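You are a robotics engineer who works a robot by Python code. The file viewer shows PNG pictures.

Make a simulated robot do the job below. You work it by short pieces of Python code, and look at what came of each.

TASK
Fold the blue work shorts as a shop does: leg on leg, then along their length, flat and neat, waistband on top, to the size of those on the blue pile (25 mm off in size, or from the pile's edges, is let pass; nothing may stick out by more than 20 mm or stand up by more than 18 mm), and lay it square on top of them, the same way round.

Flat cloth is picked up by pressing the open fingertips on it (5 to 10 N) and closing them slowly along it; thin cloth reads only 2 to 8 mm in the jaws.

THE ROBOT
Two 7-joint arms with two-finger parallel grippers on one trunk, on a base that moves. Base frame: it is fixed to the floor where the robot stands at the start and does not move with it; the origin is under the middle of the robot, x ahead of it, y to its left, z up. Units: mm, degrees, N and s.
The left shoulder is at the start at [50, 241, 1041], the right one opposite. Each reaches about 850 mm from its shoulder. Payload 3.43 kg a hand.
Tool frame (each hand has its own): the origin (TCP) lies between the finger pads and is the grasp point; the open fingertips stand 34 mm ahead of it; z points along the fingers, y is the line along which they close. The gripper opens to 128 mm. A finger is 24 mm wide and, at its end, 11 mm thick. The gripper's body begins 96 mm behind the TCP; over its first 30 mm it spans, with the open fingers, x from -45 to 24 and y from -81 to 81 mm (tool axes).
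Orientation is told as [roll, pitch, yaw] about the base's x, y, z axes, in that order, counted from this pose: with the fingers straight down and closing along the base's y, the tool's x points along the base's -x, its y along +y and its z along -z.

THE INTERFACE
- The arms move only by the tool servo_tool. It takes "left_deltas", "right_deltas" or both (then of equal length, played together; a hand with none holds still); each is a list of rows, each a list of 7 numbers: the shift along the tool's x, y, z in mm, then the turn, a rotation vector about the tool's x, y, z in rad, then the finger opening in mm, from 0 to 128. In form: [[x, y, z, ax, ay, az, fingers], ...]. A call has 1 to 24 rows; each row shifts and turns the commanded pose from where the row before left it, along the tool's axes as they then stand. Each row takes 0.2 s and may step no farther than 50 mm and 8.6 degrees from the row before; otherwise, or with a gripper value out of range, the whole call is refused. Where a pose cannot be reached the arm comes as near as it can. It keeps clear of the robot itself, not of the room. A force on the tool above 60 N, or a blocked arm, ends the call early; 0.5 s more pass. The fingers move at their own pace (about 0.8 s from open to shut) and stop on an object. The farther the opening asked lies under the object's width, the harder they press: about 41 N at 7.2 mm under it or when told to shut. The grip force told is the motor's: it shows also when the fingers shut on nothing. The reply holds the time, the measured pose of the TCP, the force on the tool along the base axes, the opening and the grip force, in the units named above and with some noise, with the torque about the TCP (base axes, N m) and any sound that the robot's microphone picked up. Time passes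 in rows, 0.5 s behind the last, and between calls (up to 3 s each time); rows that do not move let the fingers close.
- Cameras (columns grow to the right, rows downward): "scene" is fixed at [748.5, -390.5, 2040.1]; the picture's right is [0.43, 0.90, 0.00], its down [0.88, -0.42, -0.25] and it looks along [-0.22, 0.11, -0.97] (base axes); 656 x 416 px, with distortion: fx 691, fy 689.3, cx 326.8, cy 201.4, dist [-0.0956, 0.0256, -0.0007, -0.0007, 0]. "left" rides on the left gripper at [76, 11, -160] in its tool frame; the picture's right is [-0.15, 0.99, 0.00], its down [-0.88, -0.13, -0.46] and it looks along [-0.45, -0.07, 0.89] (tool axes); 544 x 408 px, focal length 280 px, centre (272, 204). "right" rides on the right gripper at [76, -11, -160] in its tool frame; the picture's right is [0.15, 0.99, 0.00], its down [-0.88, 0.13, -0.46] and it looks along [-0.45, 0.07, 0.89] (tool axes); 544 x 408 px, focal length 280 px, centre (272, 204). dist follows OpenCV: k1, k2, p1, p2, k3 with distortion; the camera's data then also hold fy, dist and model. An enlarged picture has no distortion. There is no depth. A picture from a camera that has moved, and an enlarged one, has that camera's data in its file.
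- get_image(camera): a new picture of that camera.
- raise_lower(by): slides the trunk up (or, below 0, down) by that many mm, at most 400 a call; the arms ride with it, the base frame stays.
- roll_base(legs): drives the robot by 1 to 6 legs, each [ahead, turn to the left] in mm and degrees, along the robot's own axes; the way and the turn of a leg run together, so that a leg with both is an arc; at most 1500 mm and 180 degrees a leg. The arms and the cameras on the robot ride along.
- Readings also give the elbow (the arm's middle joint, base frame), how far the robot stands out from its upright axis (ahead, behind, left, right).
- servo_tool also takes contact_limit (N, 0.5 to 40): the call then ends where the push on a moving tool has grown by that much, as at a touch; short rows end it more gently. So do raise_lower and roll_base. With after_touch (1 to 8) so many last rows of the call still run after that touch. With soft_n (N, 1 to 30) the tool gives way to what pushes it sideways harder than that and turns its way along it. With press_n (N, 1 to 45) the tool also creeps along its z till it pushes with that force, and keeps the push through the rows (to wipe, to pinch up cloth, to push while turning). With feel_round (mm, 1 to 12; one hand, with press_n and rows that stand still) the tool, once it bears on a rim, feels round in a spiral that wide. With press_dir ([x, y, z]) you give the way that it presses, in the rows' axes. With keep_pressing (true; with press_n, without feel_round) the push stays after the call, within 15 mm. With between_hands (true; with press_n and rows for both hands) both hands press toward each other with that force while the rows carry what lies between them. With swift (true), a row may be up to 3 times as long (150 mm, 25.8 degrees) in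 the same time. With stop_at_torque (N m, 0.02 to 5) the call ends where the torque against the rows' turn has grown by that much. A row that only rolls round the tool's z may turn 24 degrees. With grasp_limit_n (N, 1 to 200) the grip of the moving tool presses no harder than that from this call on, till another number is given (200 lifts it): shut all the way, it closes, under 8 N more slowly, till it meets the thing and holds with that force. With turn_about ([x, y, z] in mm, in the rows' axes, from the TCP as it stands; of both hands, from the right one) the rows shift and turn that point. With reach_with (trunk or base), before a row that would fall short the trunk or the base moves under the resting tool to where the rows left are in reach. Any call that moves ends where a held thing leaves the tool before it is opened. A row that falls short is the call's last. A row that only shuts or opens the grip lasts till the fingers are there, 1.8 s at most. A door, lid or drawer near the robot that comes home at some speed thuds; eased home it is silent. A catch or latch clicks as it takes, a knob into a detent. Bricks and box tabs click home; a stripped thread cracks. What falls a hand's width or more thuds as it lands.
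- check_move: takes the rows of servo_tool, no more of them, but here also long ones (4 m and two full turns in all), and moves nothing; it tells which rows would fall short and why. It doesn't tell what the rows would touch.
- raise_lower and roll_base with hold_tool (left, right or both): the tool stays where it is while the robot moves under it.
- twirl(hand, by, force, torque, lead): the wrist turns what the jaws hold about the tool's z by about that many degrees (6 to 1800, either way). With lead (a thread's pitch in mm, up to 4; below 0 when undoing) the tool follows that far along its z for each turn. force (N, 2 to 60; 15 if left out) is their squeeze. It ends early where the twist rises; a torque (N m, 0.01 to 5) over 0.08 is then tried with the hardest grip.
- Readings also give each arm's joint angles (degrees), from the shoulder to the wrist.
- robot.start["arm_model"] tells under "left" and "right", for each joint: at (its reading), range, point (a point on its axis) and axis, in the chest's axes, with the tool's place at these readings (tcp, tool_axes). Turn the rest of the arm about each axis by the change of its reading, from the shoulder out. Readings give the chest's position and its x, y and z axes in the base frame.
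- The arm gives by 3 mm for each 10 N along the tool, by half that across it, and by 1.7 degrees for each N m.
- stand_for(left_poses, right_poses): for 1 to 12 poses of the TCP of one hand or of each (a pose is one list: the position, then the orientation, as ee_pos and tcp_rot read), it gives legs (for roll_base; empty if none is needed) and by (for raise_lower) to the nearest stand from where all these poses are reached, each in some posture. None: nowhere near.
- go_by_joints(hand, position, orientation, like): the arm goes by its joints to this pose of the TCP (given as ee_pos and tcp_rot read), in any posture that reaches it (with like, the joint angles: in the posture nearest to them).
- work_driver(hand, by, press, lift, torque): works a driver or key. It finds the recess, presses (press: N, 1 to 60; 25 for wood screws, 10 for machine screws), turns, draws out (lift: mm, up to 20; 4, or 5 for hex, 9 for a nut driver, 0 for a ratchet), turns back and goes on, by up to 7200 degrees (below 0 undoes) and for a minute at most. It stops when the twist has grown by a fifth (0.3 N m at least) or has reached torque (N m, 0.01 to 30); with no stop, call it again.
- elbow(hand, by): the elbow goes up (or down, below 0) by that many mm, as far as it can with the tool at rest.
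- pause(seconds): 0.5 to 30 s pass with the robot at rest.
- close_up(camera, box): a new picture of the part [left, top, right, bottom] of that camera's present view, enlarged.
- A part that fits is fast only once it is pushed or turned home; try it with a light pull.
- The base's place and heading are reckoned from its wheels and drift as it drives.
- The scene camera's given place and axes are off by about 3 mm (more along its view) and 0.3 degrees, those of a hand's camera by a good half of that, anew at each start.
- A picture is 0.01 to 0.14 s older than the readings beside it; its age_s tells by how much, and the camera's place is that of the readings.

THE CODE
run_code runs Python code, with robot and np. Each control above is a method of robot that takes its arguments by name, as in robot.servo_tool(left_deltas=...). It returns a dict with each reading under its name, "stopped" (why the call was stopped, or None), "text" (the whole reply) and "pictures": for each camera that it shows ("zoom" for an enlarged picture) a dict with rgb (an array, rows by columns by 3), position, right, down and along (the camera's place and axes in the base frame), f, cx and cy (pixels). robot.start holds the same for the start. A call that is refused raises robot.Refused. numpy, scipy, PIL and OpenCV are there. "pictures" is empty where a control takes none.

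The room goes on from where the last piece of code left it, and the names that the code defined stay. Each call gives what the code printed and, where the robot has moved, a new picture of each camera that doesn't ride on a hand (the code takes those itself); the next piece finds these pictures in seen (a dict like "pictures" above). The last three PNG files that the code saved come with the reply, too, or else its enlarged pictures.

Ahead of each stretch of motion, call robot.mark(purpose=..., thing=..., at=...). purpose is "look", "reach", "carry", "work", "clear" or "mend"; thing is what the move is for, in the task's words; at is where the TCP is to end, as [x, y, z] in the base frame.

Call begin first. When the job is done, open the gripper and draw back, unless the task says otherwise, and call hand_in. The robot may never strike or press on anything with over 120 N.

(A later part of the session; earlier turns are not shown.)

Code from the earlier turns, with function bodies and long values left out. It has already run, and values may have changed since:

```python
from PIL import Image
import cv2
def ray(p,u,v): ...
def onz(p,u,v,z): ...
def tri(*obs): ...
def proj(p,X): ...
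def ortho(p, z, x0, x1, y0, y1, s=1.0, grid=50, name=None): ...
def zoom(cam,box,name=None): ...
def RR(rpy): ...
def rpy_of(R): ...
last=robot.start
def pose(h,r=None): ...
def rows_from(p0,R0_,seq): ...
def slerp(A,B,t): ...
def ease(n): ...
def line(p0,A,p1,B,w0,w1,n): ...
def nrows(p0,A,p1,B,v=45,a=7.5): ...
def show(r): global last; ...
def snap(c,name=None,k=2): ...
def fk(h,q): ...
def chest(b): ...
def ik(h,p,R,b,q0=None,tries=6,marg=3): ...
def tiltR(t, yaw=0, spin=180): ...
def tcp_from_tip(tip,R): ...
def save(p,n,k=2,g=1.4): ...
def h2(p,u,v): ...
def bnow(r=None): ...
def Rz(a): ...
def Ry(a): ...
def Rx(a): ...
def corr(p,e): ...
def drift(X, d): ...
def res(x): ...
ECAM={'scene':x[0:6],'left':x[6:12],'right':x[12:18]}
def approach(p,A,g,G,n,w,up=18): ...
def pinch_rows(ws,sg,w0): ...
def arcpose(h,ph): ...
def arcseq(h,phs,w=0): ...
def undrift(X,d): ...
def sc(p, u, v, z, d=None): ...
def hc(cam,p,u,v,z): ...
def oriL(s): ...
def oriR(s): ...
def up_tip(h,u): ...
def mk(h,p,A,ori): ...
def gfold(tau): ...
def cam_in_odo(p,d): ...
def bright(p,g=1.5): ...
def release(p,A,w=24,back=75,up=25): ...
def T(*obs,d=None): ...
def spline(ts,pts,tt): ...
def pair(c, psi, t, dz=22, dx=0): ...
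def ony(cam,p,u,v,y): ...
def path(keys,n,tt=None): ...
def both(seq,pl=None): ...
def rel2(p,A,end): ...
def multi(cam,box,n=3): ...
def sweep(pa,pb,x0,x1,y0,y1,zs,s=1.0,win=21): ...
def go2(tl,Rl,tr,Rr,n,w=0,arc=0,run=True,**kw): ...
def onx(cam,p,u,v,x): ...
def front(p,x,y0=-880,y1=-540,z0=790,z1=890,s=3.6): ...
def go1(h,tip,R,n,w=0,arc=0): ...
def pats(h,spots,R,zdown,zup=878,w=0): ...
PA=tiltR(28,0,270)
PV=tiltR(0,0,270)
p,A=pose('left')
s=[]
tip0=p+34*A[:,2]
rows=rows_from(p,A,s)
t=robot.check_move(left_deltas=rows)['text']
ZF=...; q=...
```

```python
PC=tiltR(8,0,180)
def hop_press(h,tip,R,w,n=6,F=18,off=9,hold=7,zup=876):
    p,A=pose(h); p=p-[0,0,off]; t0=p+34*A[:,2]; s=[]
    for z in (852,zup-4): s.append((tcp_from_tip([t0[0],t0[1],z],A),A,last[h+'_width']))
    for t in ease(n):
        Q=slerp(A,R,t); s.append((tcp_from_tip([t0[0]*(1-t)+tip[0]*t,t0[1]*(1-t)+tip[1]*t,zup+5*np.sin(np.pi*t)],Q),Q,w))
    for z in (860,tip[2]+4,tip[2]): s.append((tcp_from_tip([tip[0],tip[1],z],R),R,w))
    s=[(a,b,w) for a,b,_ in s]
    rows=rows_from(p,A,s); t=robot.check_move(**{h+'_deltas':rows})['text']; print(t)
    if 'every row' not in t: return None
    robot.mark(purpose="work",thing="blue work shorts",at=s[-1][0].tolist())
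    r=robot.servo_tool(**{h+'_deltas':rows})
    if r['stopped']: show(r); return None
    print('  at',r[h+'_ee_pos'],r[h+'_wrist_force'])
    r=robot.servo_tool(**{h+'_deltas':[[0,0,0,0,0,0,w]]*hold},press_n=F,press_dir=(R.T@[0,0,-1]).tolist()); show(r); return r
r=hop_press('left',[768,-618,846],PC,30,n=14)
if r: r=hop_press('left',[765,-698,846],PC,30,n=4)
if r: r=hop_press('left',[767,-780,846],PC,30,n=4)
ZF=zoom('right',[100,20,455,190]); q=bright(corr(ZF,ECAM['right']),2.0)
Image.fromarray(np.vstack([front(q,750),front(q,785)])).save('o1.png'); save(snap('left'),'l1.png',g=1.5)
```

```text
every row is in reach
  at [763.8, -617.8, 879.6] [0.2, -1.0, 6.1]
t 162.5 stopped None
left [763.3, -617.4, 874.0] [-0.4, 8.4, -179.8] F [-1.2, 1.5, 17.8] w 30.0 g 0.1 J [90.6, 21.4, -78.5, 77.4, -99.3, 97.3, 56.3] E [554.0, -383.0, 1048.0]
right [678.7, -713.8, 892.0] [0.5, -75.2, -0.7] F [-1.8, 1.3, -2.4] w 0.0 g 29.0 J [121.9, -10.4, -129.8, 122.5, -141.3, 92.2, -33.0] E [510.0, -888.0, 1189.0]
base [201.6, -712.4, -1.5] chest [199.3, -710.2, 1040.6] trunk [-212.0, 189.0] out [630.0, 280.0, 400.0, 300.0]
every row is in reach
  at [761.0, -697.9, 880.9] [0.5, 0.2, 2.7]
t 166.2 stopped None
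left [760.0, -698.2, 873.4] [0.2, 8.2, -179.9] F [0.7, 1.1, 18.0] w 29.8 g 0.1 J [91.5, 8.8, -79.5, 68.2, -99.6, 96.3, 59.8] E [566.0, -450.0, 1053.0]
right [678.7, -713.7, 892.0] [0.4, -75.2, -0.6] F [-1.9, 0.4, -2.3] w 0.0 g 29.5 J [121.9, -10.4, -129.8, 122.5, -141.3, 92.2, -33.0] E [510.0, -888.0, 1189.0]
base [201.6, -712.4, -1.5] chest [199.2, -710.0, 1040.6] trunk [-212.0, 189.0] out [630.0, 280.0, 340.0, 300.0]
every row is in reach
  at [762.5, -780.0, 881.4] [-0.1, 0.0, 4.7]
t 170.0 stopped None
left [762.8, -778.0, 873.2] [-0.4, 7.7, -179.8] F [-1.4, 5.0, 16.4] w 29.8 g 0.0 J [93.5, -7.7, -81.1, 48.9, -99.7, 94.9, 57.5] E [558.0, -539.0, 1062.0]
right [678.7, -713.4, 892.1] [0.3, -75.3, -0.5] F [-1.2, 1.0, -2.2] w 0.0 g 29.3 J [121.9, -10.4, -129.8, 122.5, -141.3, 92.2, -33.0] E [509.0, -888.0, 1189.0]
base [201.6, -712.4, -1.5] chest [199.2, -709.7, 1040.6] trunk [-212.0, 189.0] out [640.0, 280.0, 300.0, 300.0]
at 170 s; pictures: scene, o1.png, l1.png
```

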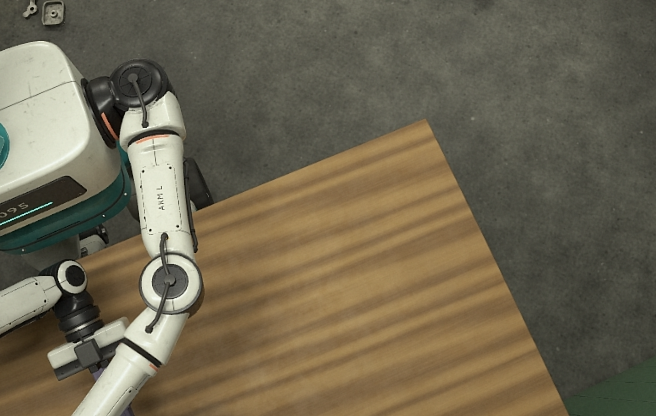

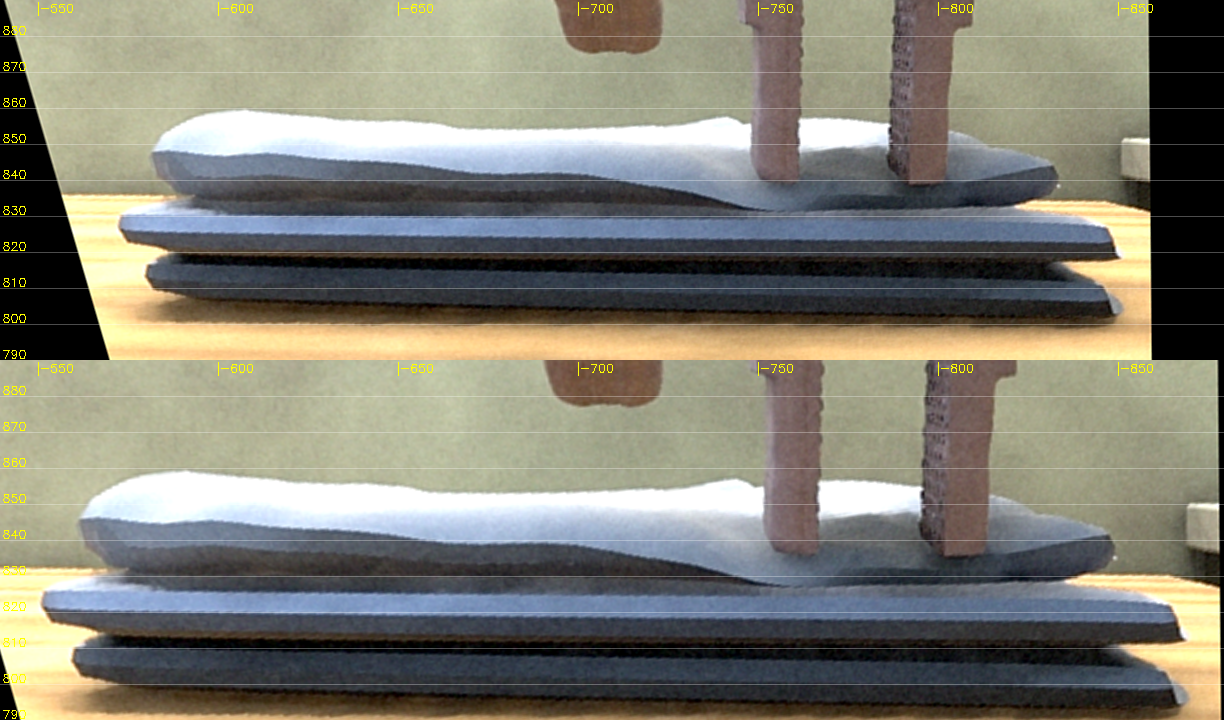

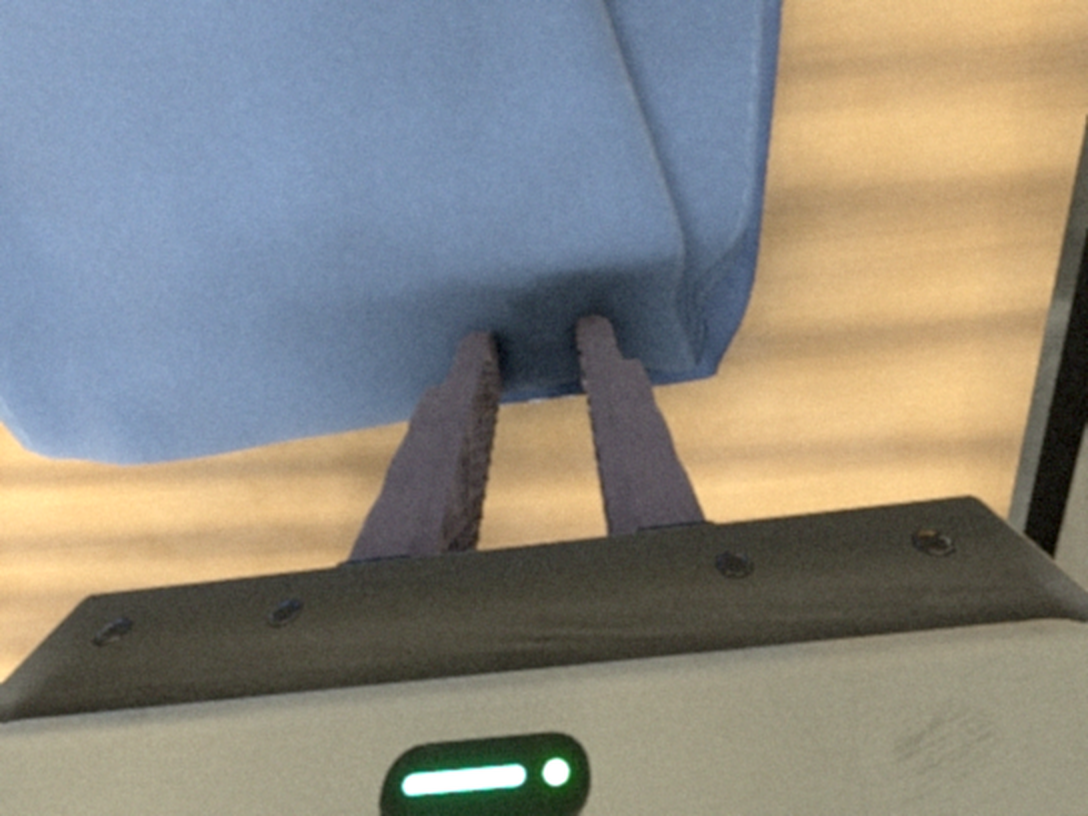

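```python
p,A=pose('left'); p=p-[0,0,9]; t0=p+34*A[:,2]; RF=tiltR(38,0,180)
K=[[*t0,0,30],[t0[0],t0[1],880,0.05,30],[t0[0]+2,-750,950,0.45,80],[765,-690,1030,1,128]]
s=[(tcp_from_tip(v[:3],slerp(A,RF,v[3])),slerp(A,RF,v[3]),v[4]) for v in spline([0,0.22,0.55,1],K,ease(14))]
rows=rows_from(p,A,s); t=robot.check_move(left_deltas=rows)['text']; print(t)
if 'every row' in t:
    robot.mark(purpose="clear",thing="blue work shorts",at=s[-1][0].tolist())
    r=robot.servo_tool(left_deltas=rows); show(r)
    ZF=zoom('right',[100,20,455,190]); q=bright(corr(ZF,ECAM['right']),2.0)
    Image.fromarray(np.vstack([front(q,750),front(q,785)])).save('o1.png'); LF=snap('left'); save(LF,'l1.png',g=1.5)
    ZT2=zoom('left',[120,70,420,295]); ortho(bright(corr(ZT2,ECAM['left']),1.4),843,710,1060,-910,-530,2.6,name='o2.png')
```

```text
every row is in reach
t 173.2 stopped None
left [746.5, -690.8, 1058.5] [0.5, 37.5, -179.8] F [1.3, -1.8, 0.6] w 127.7 g 0.2 J [109.8, 15.8, -76.7, 90.3, -107.3, 98.6, 72.6] E [542.0, -412.0, 1148.0]
right [679.7, -713.8, 891.5] [0.5, -75.2, -0.7] F [-1.2, 0.4, -3.1] w 0.0 g 28.9 J [121.9, -10.3, -129.8, 122.5, -141.3, 92.1, -33.1] E [509.0, -888.0, 1189.0]
base [201.6, -712.4, -1.5] chest [200.5, -710.2, 1040.5] trunk [-212.0, 189.0] out [580.0, 280.0, 370.0, 300.0]
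at 173 s; pictures: scene, o1.png, l1.png, o2.png
```

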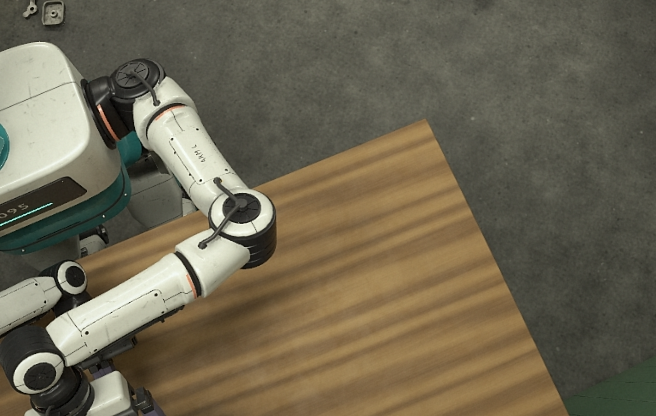

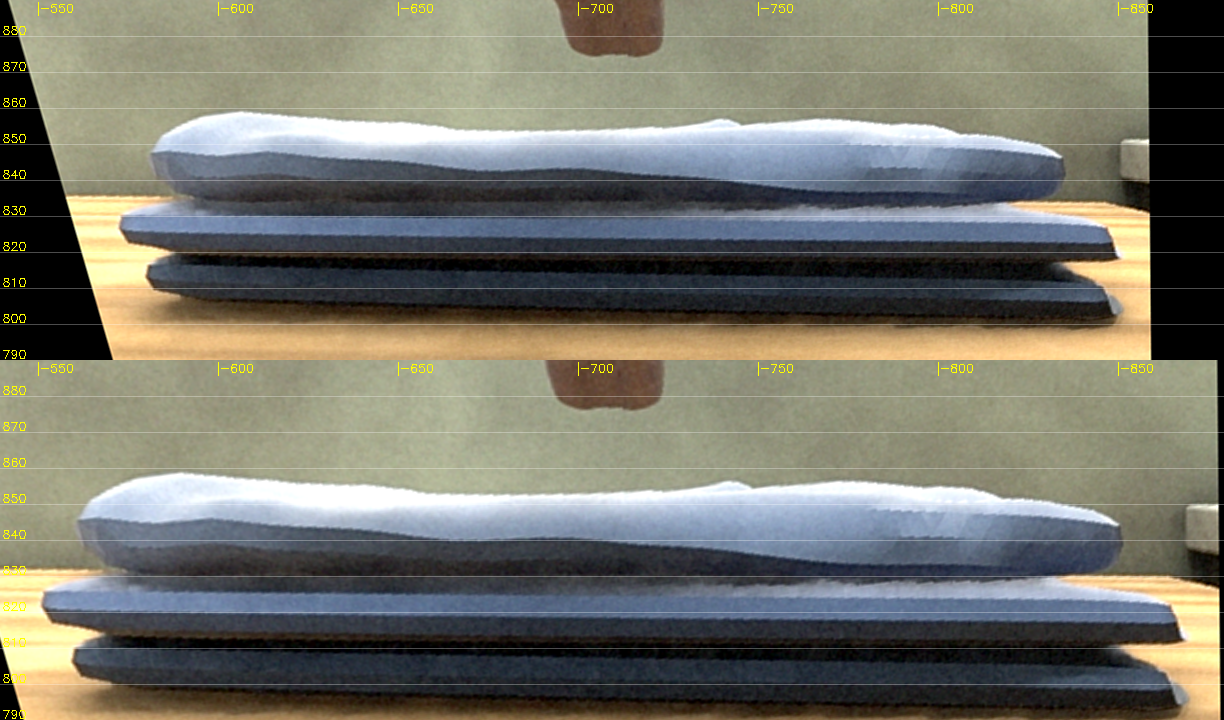

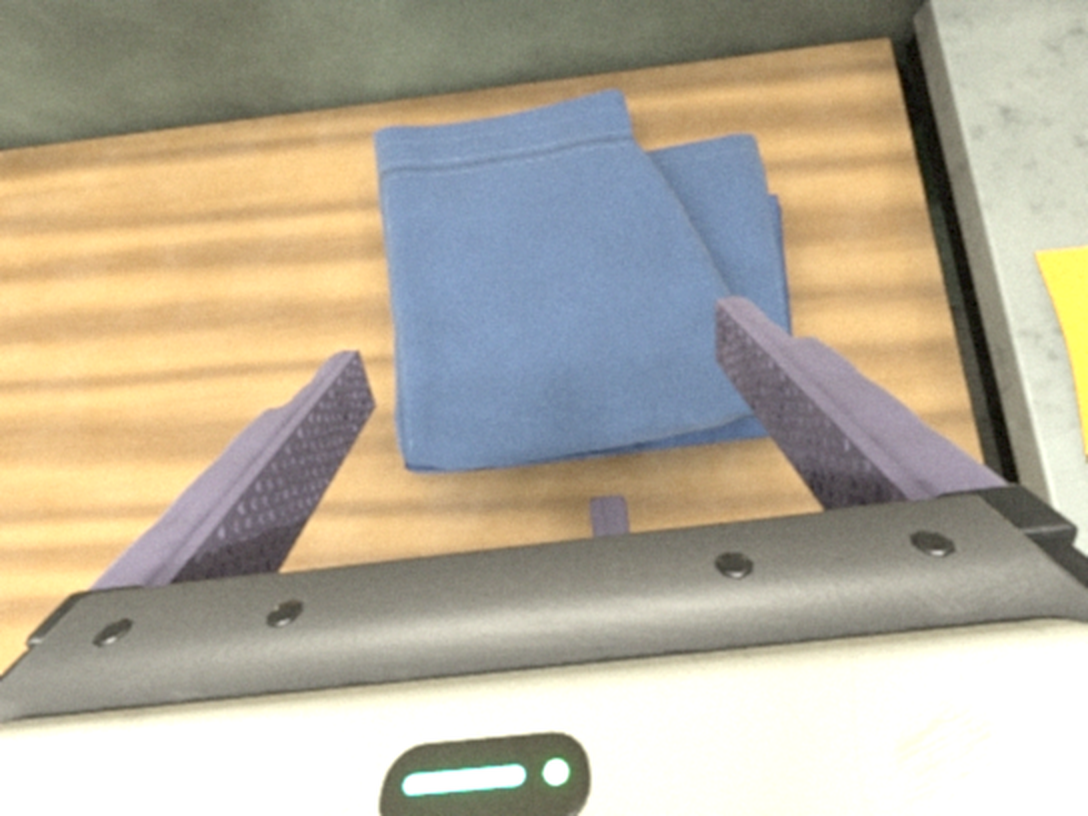

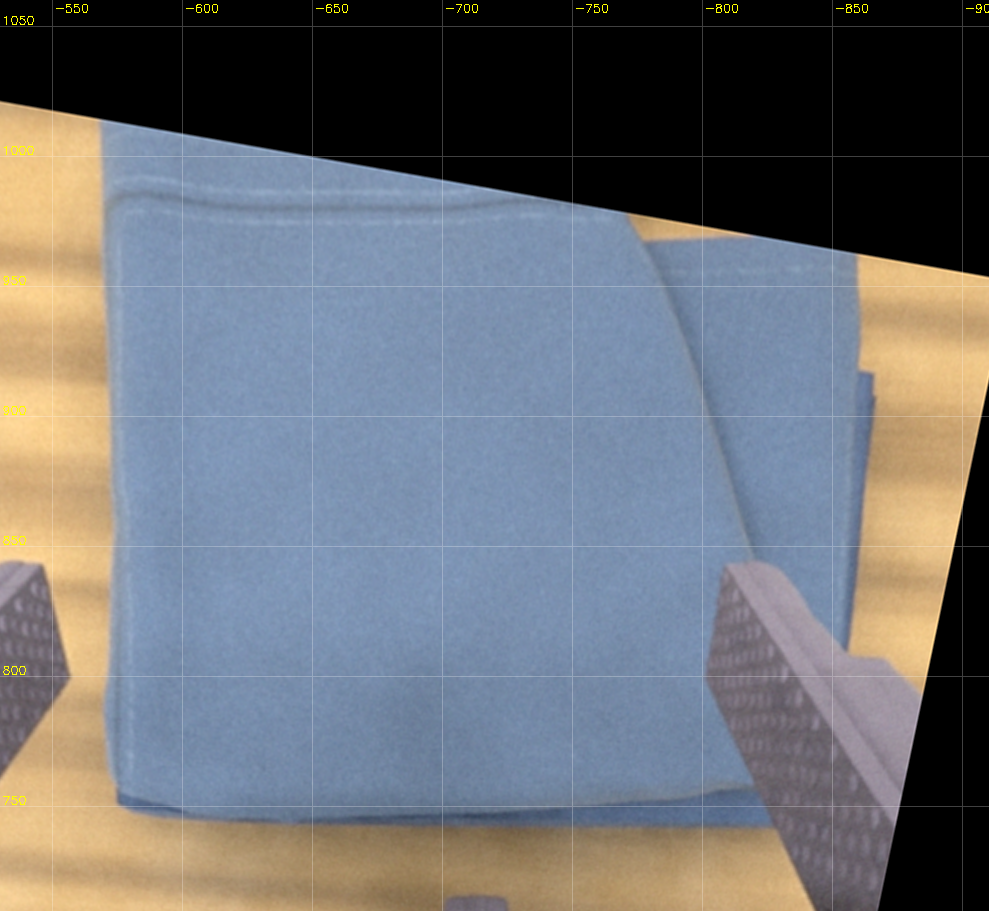

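```python
print(pose('right'))
print(pose('left'))
```

```text
(array([ 679.7, -713.8,  891.5]), array([[-0.25542669,  0.00378015,  0.96682104],
       [ 0.00312078,  0.99999037, -0.00308535],
       [-0.96682339,  0.00222916, -0.25543603]]))
(array([ 746.5, -690.8, 1058.5]), array([[ 0.79334851, -0.00182183,  0.608765  ],
       [ 0.00276932, -0.99997437, -0.00660159],
       [ 0.60876143,  0.00692323, -0.79332313]]))
at 173 s; pictures: none, as the robot has not moved
```

```python
R=tiltR(60,0,360); tip=[640,-850,950]
robot.mark(purpose="clear",thing="blue work shorts",at=[float(v) for v in tcp_from_tip(tip,R)])
r=go1('right',tip,R,10,w=128)
pl=snap('left','fin_left.png'); pr=snap('right','fin_right.png'); ps=snap('scene','fin_scene.png')
```

```text
right hand would fall short: row 7, 8, 9, 10 (row 7: joint 4 at its end (1 is at the shoulder); short by 9.0 mm and 1.0 degrees; the last pose is in reach with the trunk moved by -100.0 mm; with reach_with the robot looks for a place from which the rows are in reach)
at 173 s; pictures: scene, fin_left.png, fin_right.png, fin_scene.png
```

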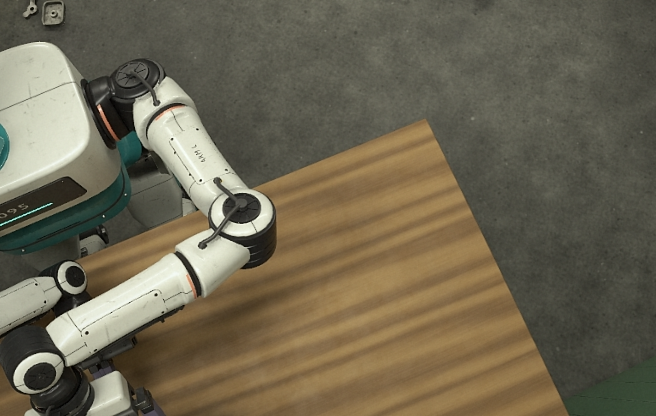

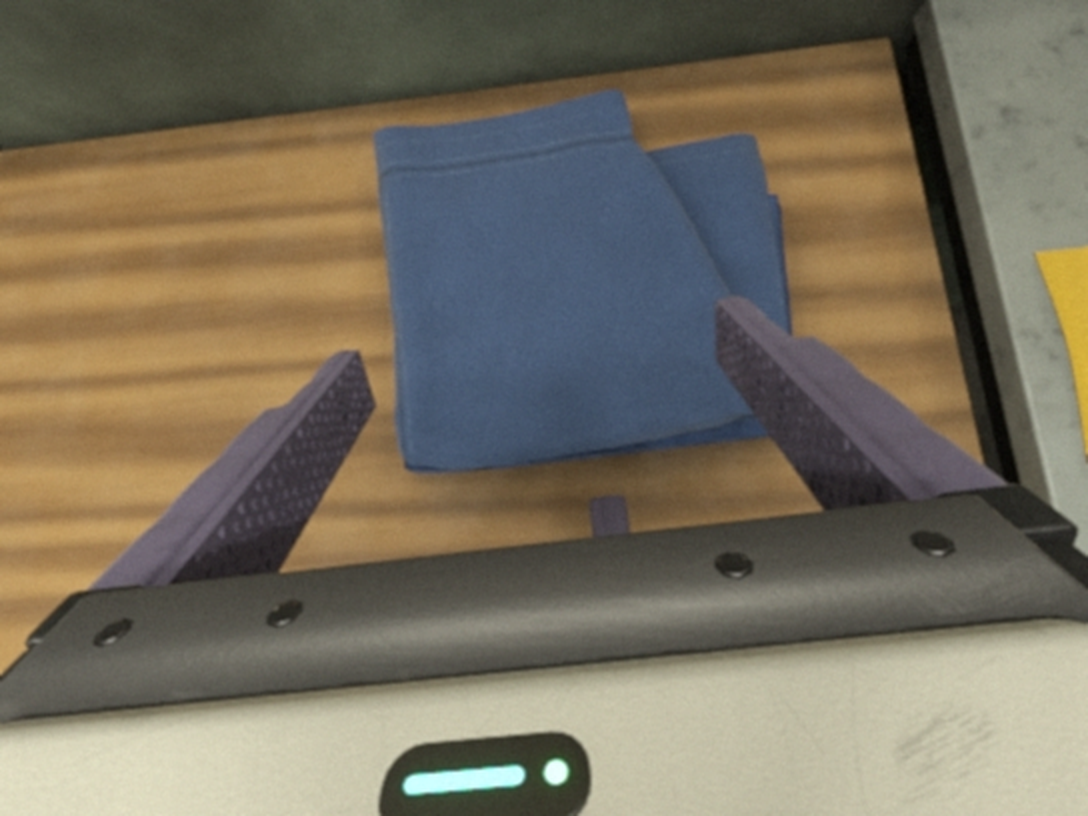

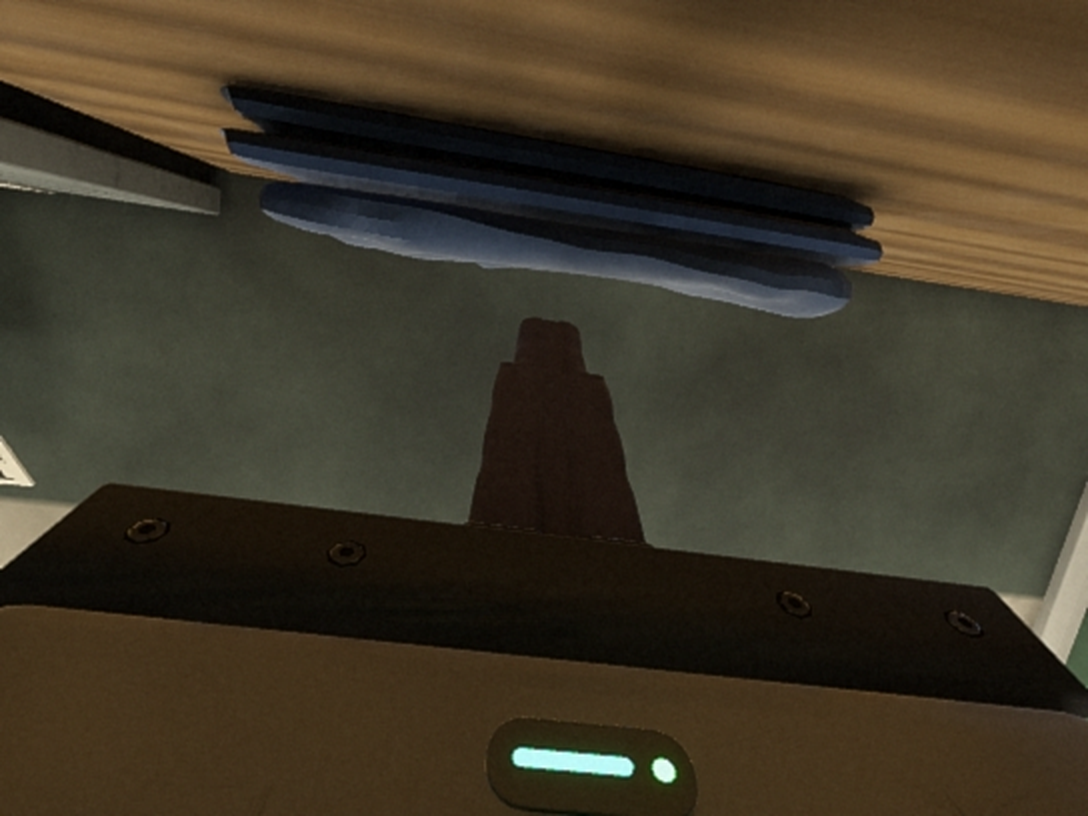

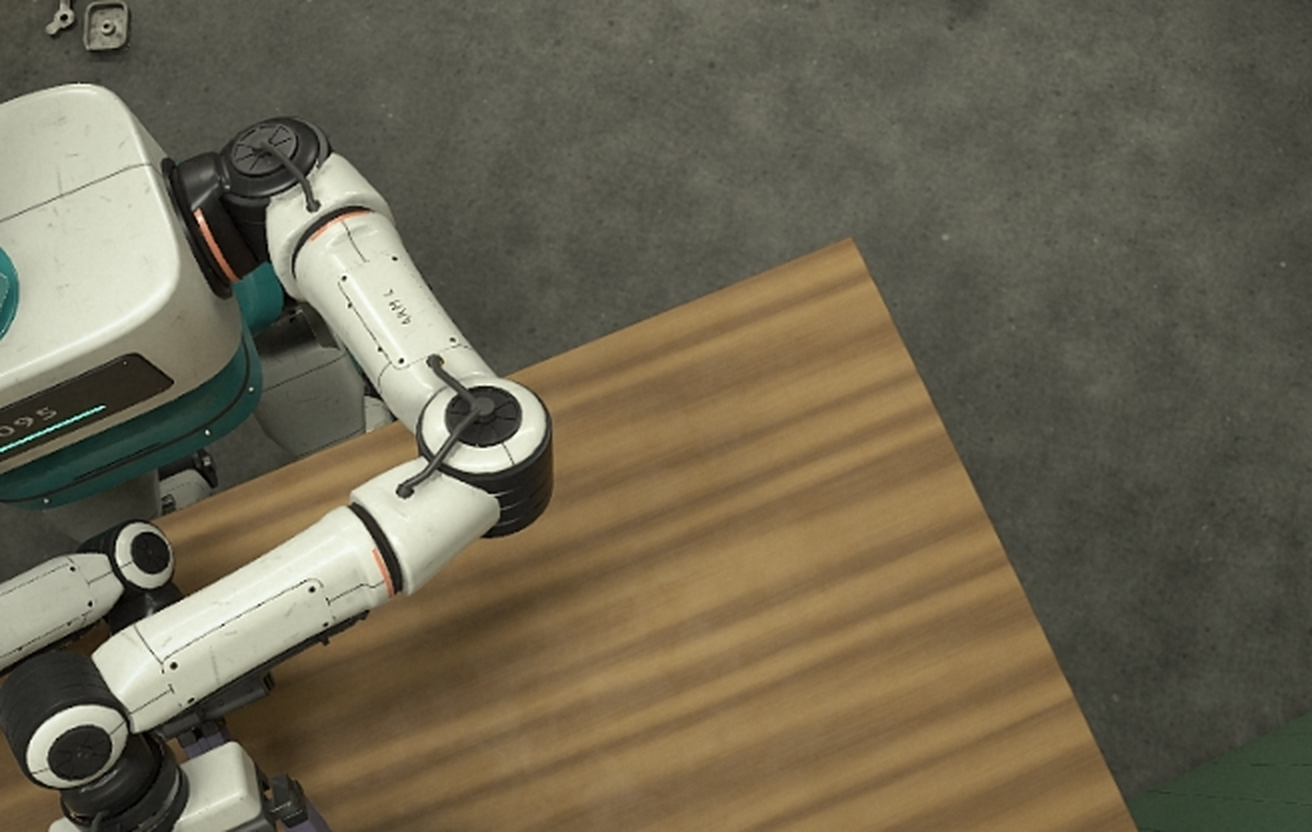

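```python
def plan1(h,tip,R,n,w):
    p,A=pose(h); s=[]
    for t in ease(n):
        Q=slerp(A,R,t); s.append((tcp_from_tip((p+34*A[:,2])*(1-t)+np.array(tip,float)*t,Q),Q,w))
    return rows_from(p,A,s)
for tip,tl in (([650,-720,900],55),([650,-740,910],55),([660,-760,930],55),([640,-720,900],45),([680,-740,950],65),([670,-800,930],50)):
    R=tiltR(tl,0,360)
    print(tip,tl,(np.array(tip)-270*R[:,2]).round(), robot.check_move(right_deltas=plan1('right',tip,R,8,128))['text'][:160])
print({k:v for k,v in last.items() if 'joint' in k or 'elbow' in k or 'chest' in k})
```

```text
[650, -720, 900] 55 [ 429. -720. 1055.] every row is in reach
[650, -740, 910] 55 [ 429. -740. 1065.] every row is in reach
[660, -760, 930] 55 [ 439. -760. 1085.] every row is in reach
[640, -720, 900] 45 [ 449. -720. 1091.] every row is in reach
[680, -740, 950] 65 [ 435. -740. 1064.] every row is in reach
[670, -800, 930] 50 [ 463. -800. 1104.] every row is in reach
{'left_joint angles': [109.8, 15.8, -76.7, 90.3, -107.3, 98.6, 72.6], 'left_elbow': [542.0, -412.0, 1148.0], 'right_joint angles': [121.9, -10.3, -129.8, 122.5, -141.3, 92.1, -33.1], 'right_elbow': [509.0, -888.0, 1189.0], "left joints allow a turn about the tool's z of": [240.0, -100.0], 'chest position': [200.5, -710.2, 1040.5], 'chest axes': [[0.9997, -0.0243, -0.0001], [0.0243, 0.9997, 0.0], [0.0001, 0.0, 1.0]]}
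at 173 s; pictures: scene
```

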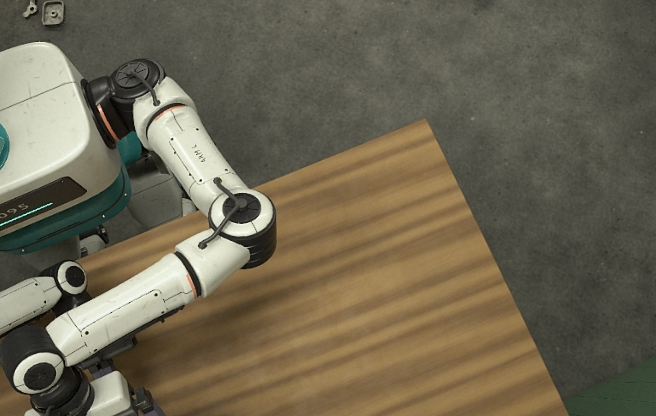

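```python
R=tiltR(55,0,360); tip=[655,-755,925]
robot.mark(purpose="clear",thing="blue work shorts",at=[float(v) for v in tcp_from_tip(tip,R)])
r=go1('right',tip,R,8,w=128)
pl=snap('left','fin_left.png'); pr=snap('right','fin_right.png')
```

```text
every row is in reach
t 175.2 stopped None
left [746.3, -691.0, 1058.3] [0.4, 37.4, -179.9] F [1.8, -1.1, 0.3] w 127.7 g 0.1 J [109.8, 15.7, -76.7, 90.2, -107.2, 98.6, 72.5] E [542.0, -412.0, 1148.0]
right [627.2, -754.9, 944.8] [-0.1, -54.8, 0.3] F [0.5, 1.3, -0.9] w 127.9 g 0.0 J [135.1, 11.2, -114.1, 133.7, -116.0, 77.5, -53.7] E [466.0, -1000.0, 1253.0]
base [201.6, -712.4, -1.5] chest [200.4, -710.2, 1040.5] trunk [-212.0, 189.0] out [580.0, 280.0, 370.0, 360.0]
at 175 s; pictures: scene, fin_left.png, fin_right.png
```

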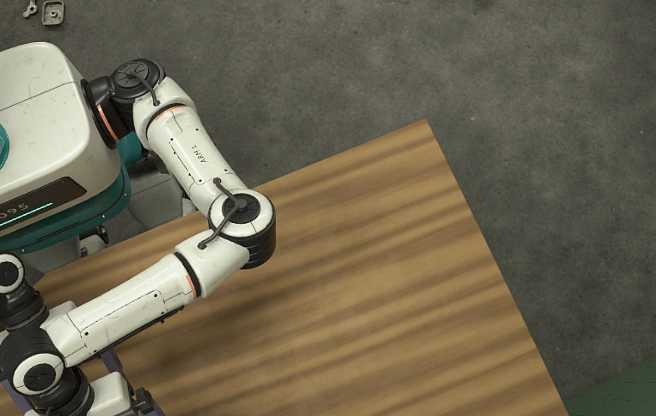

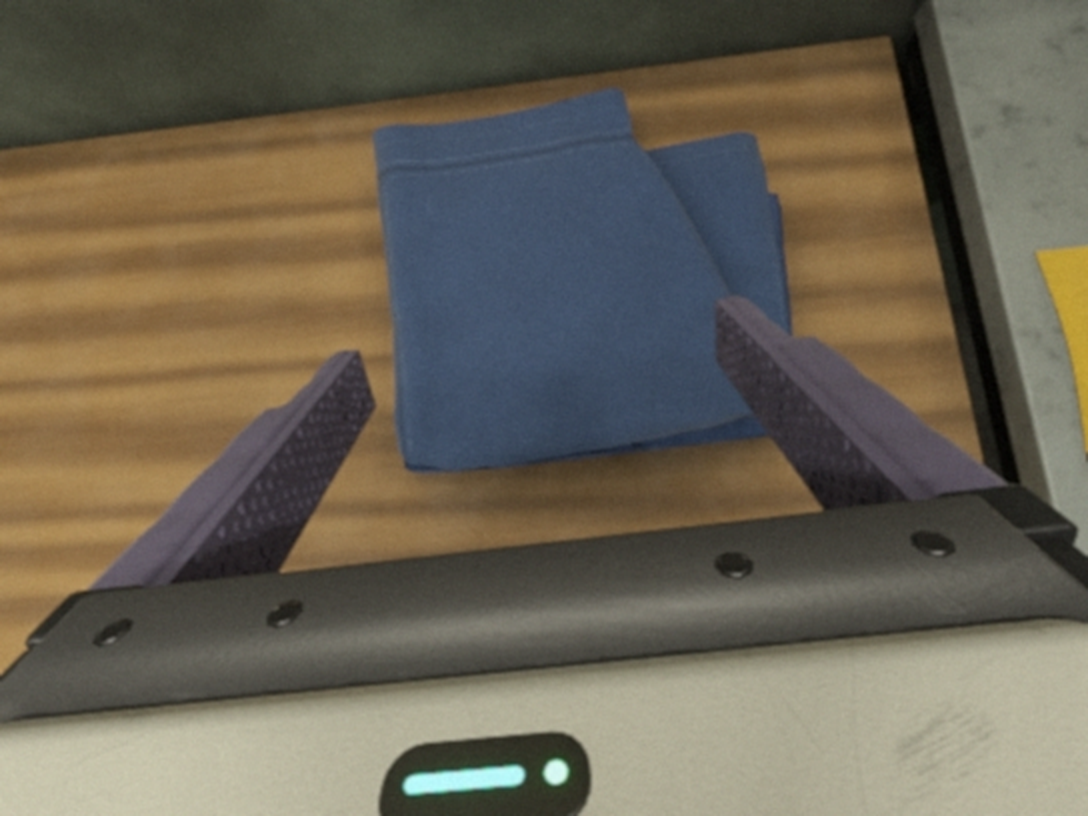

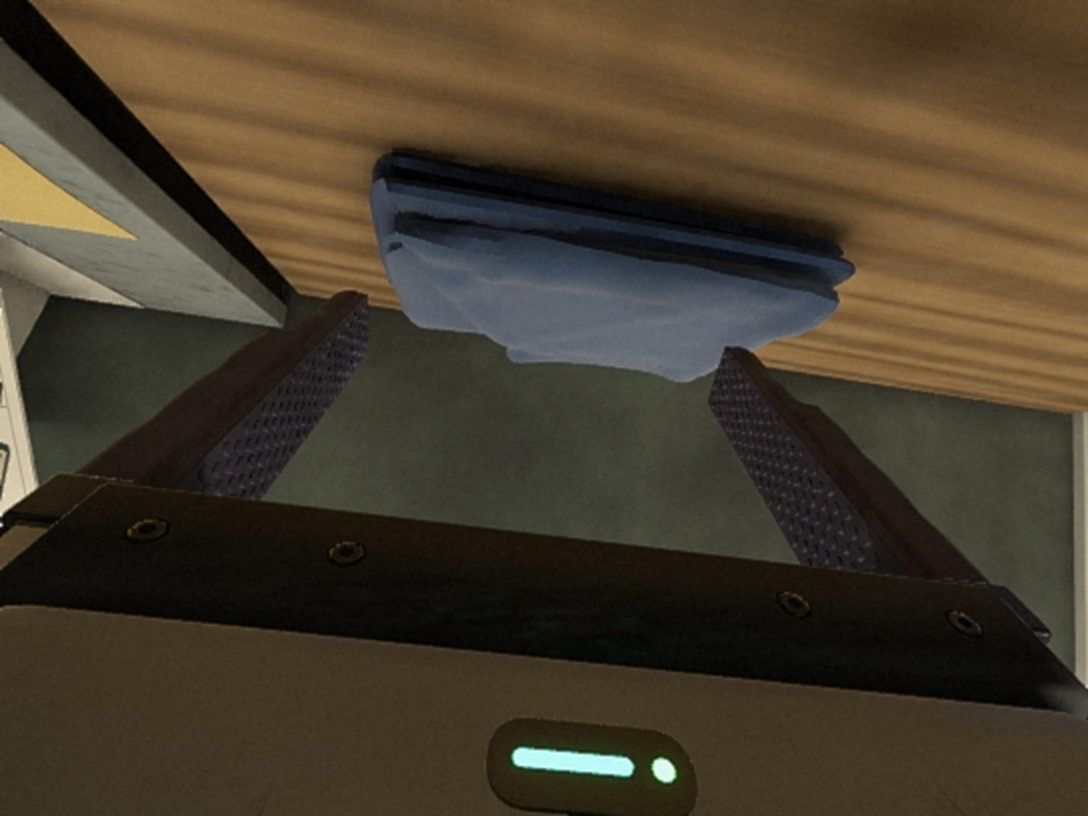

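Request:
hand_in()

```text
Handed in.
```

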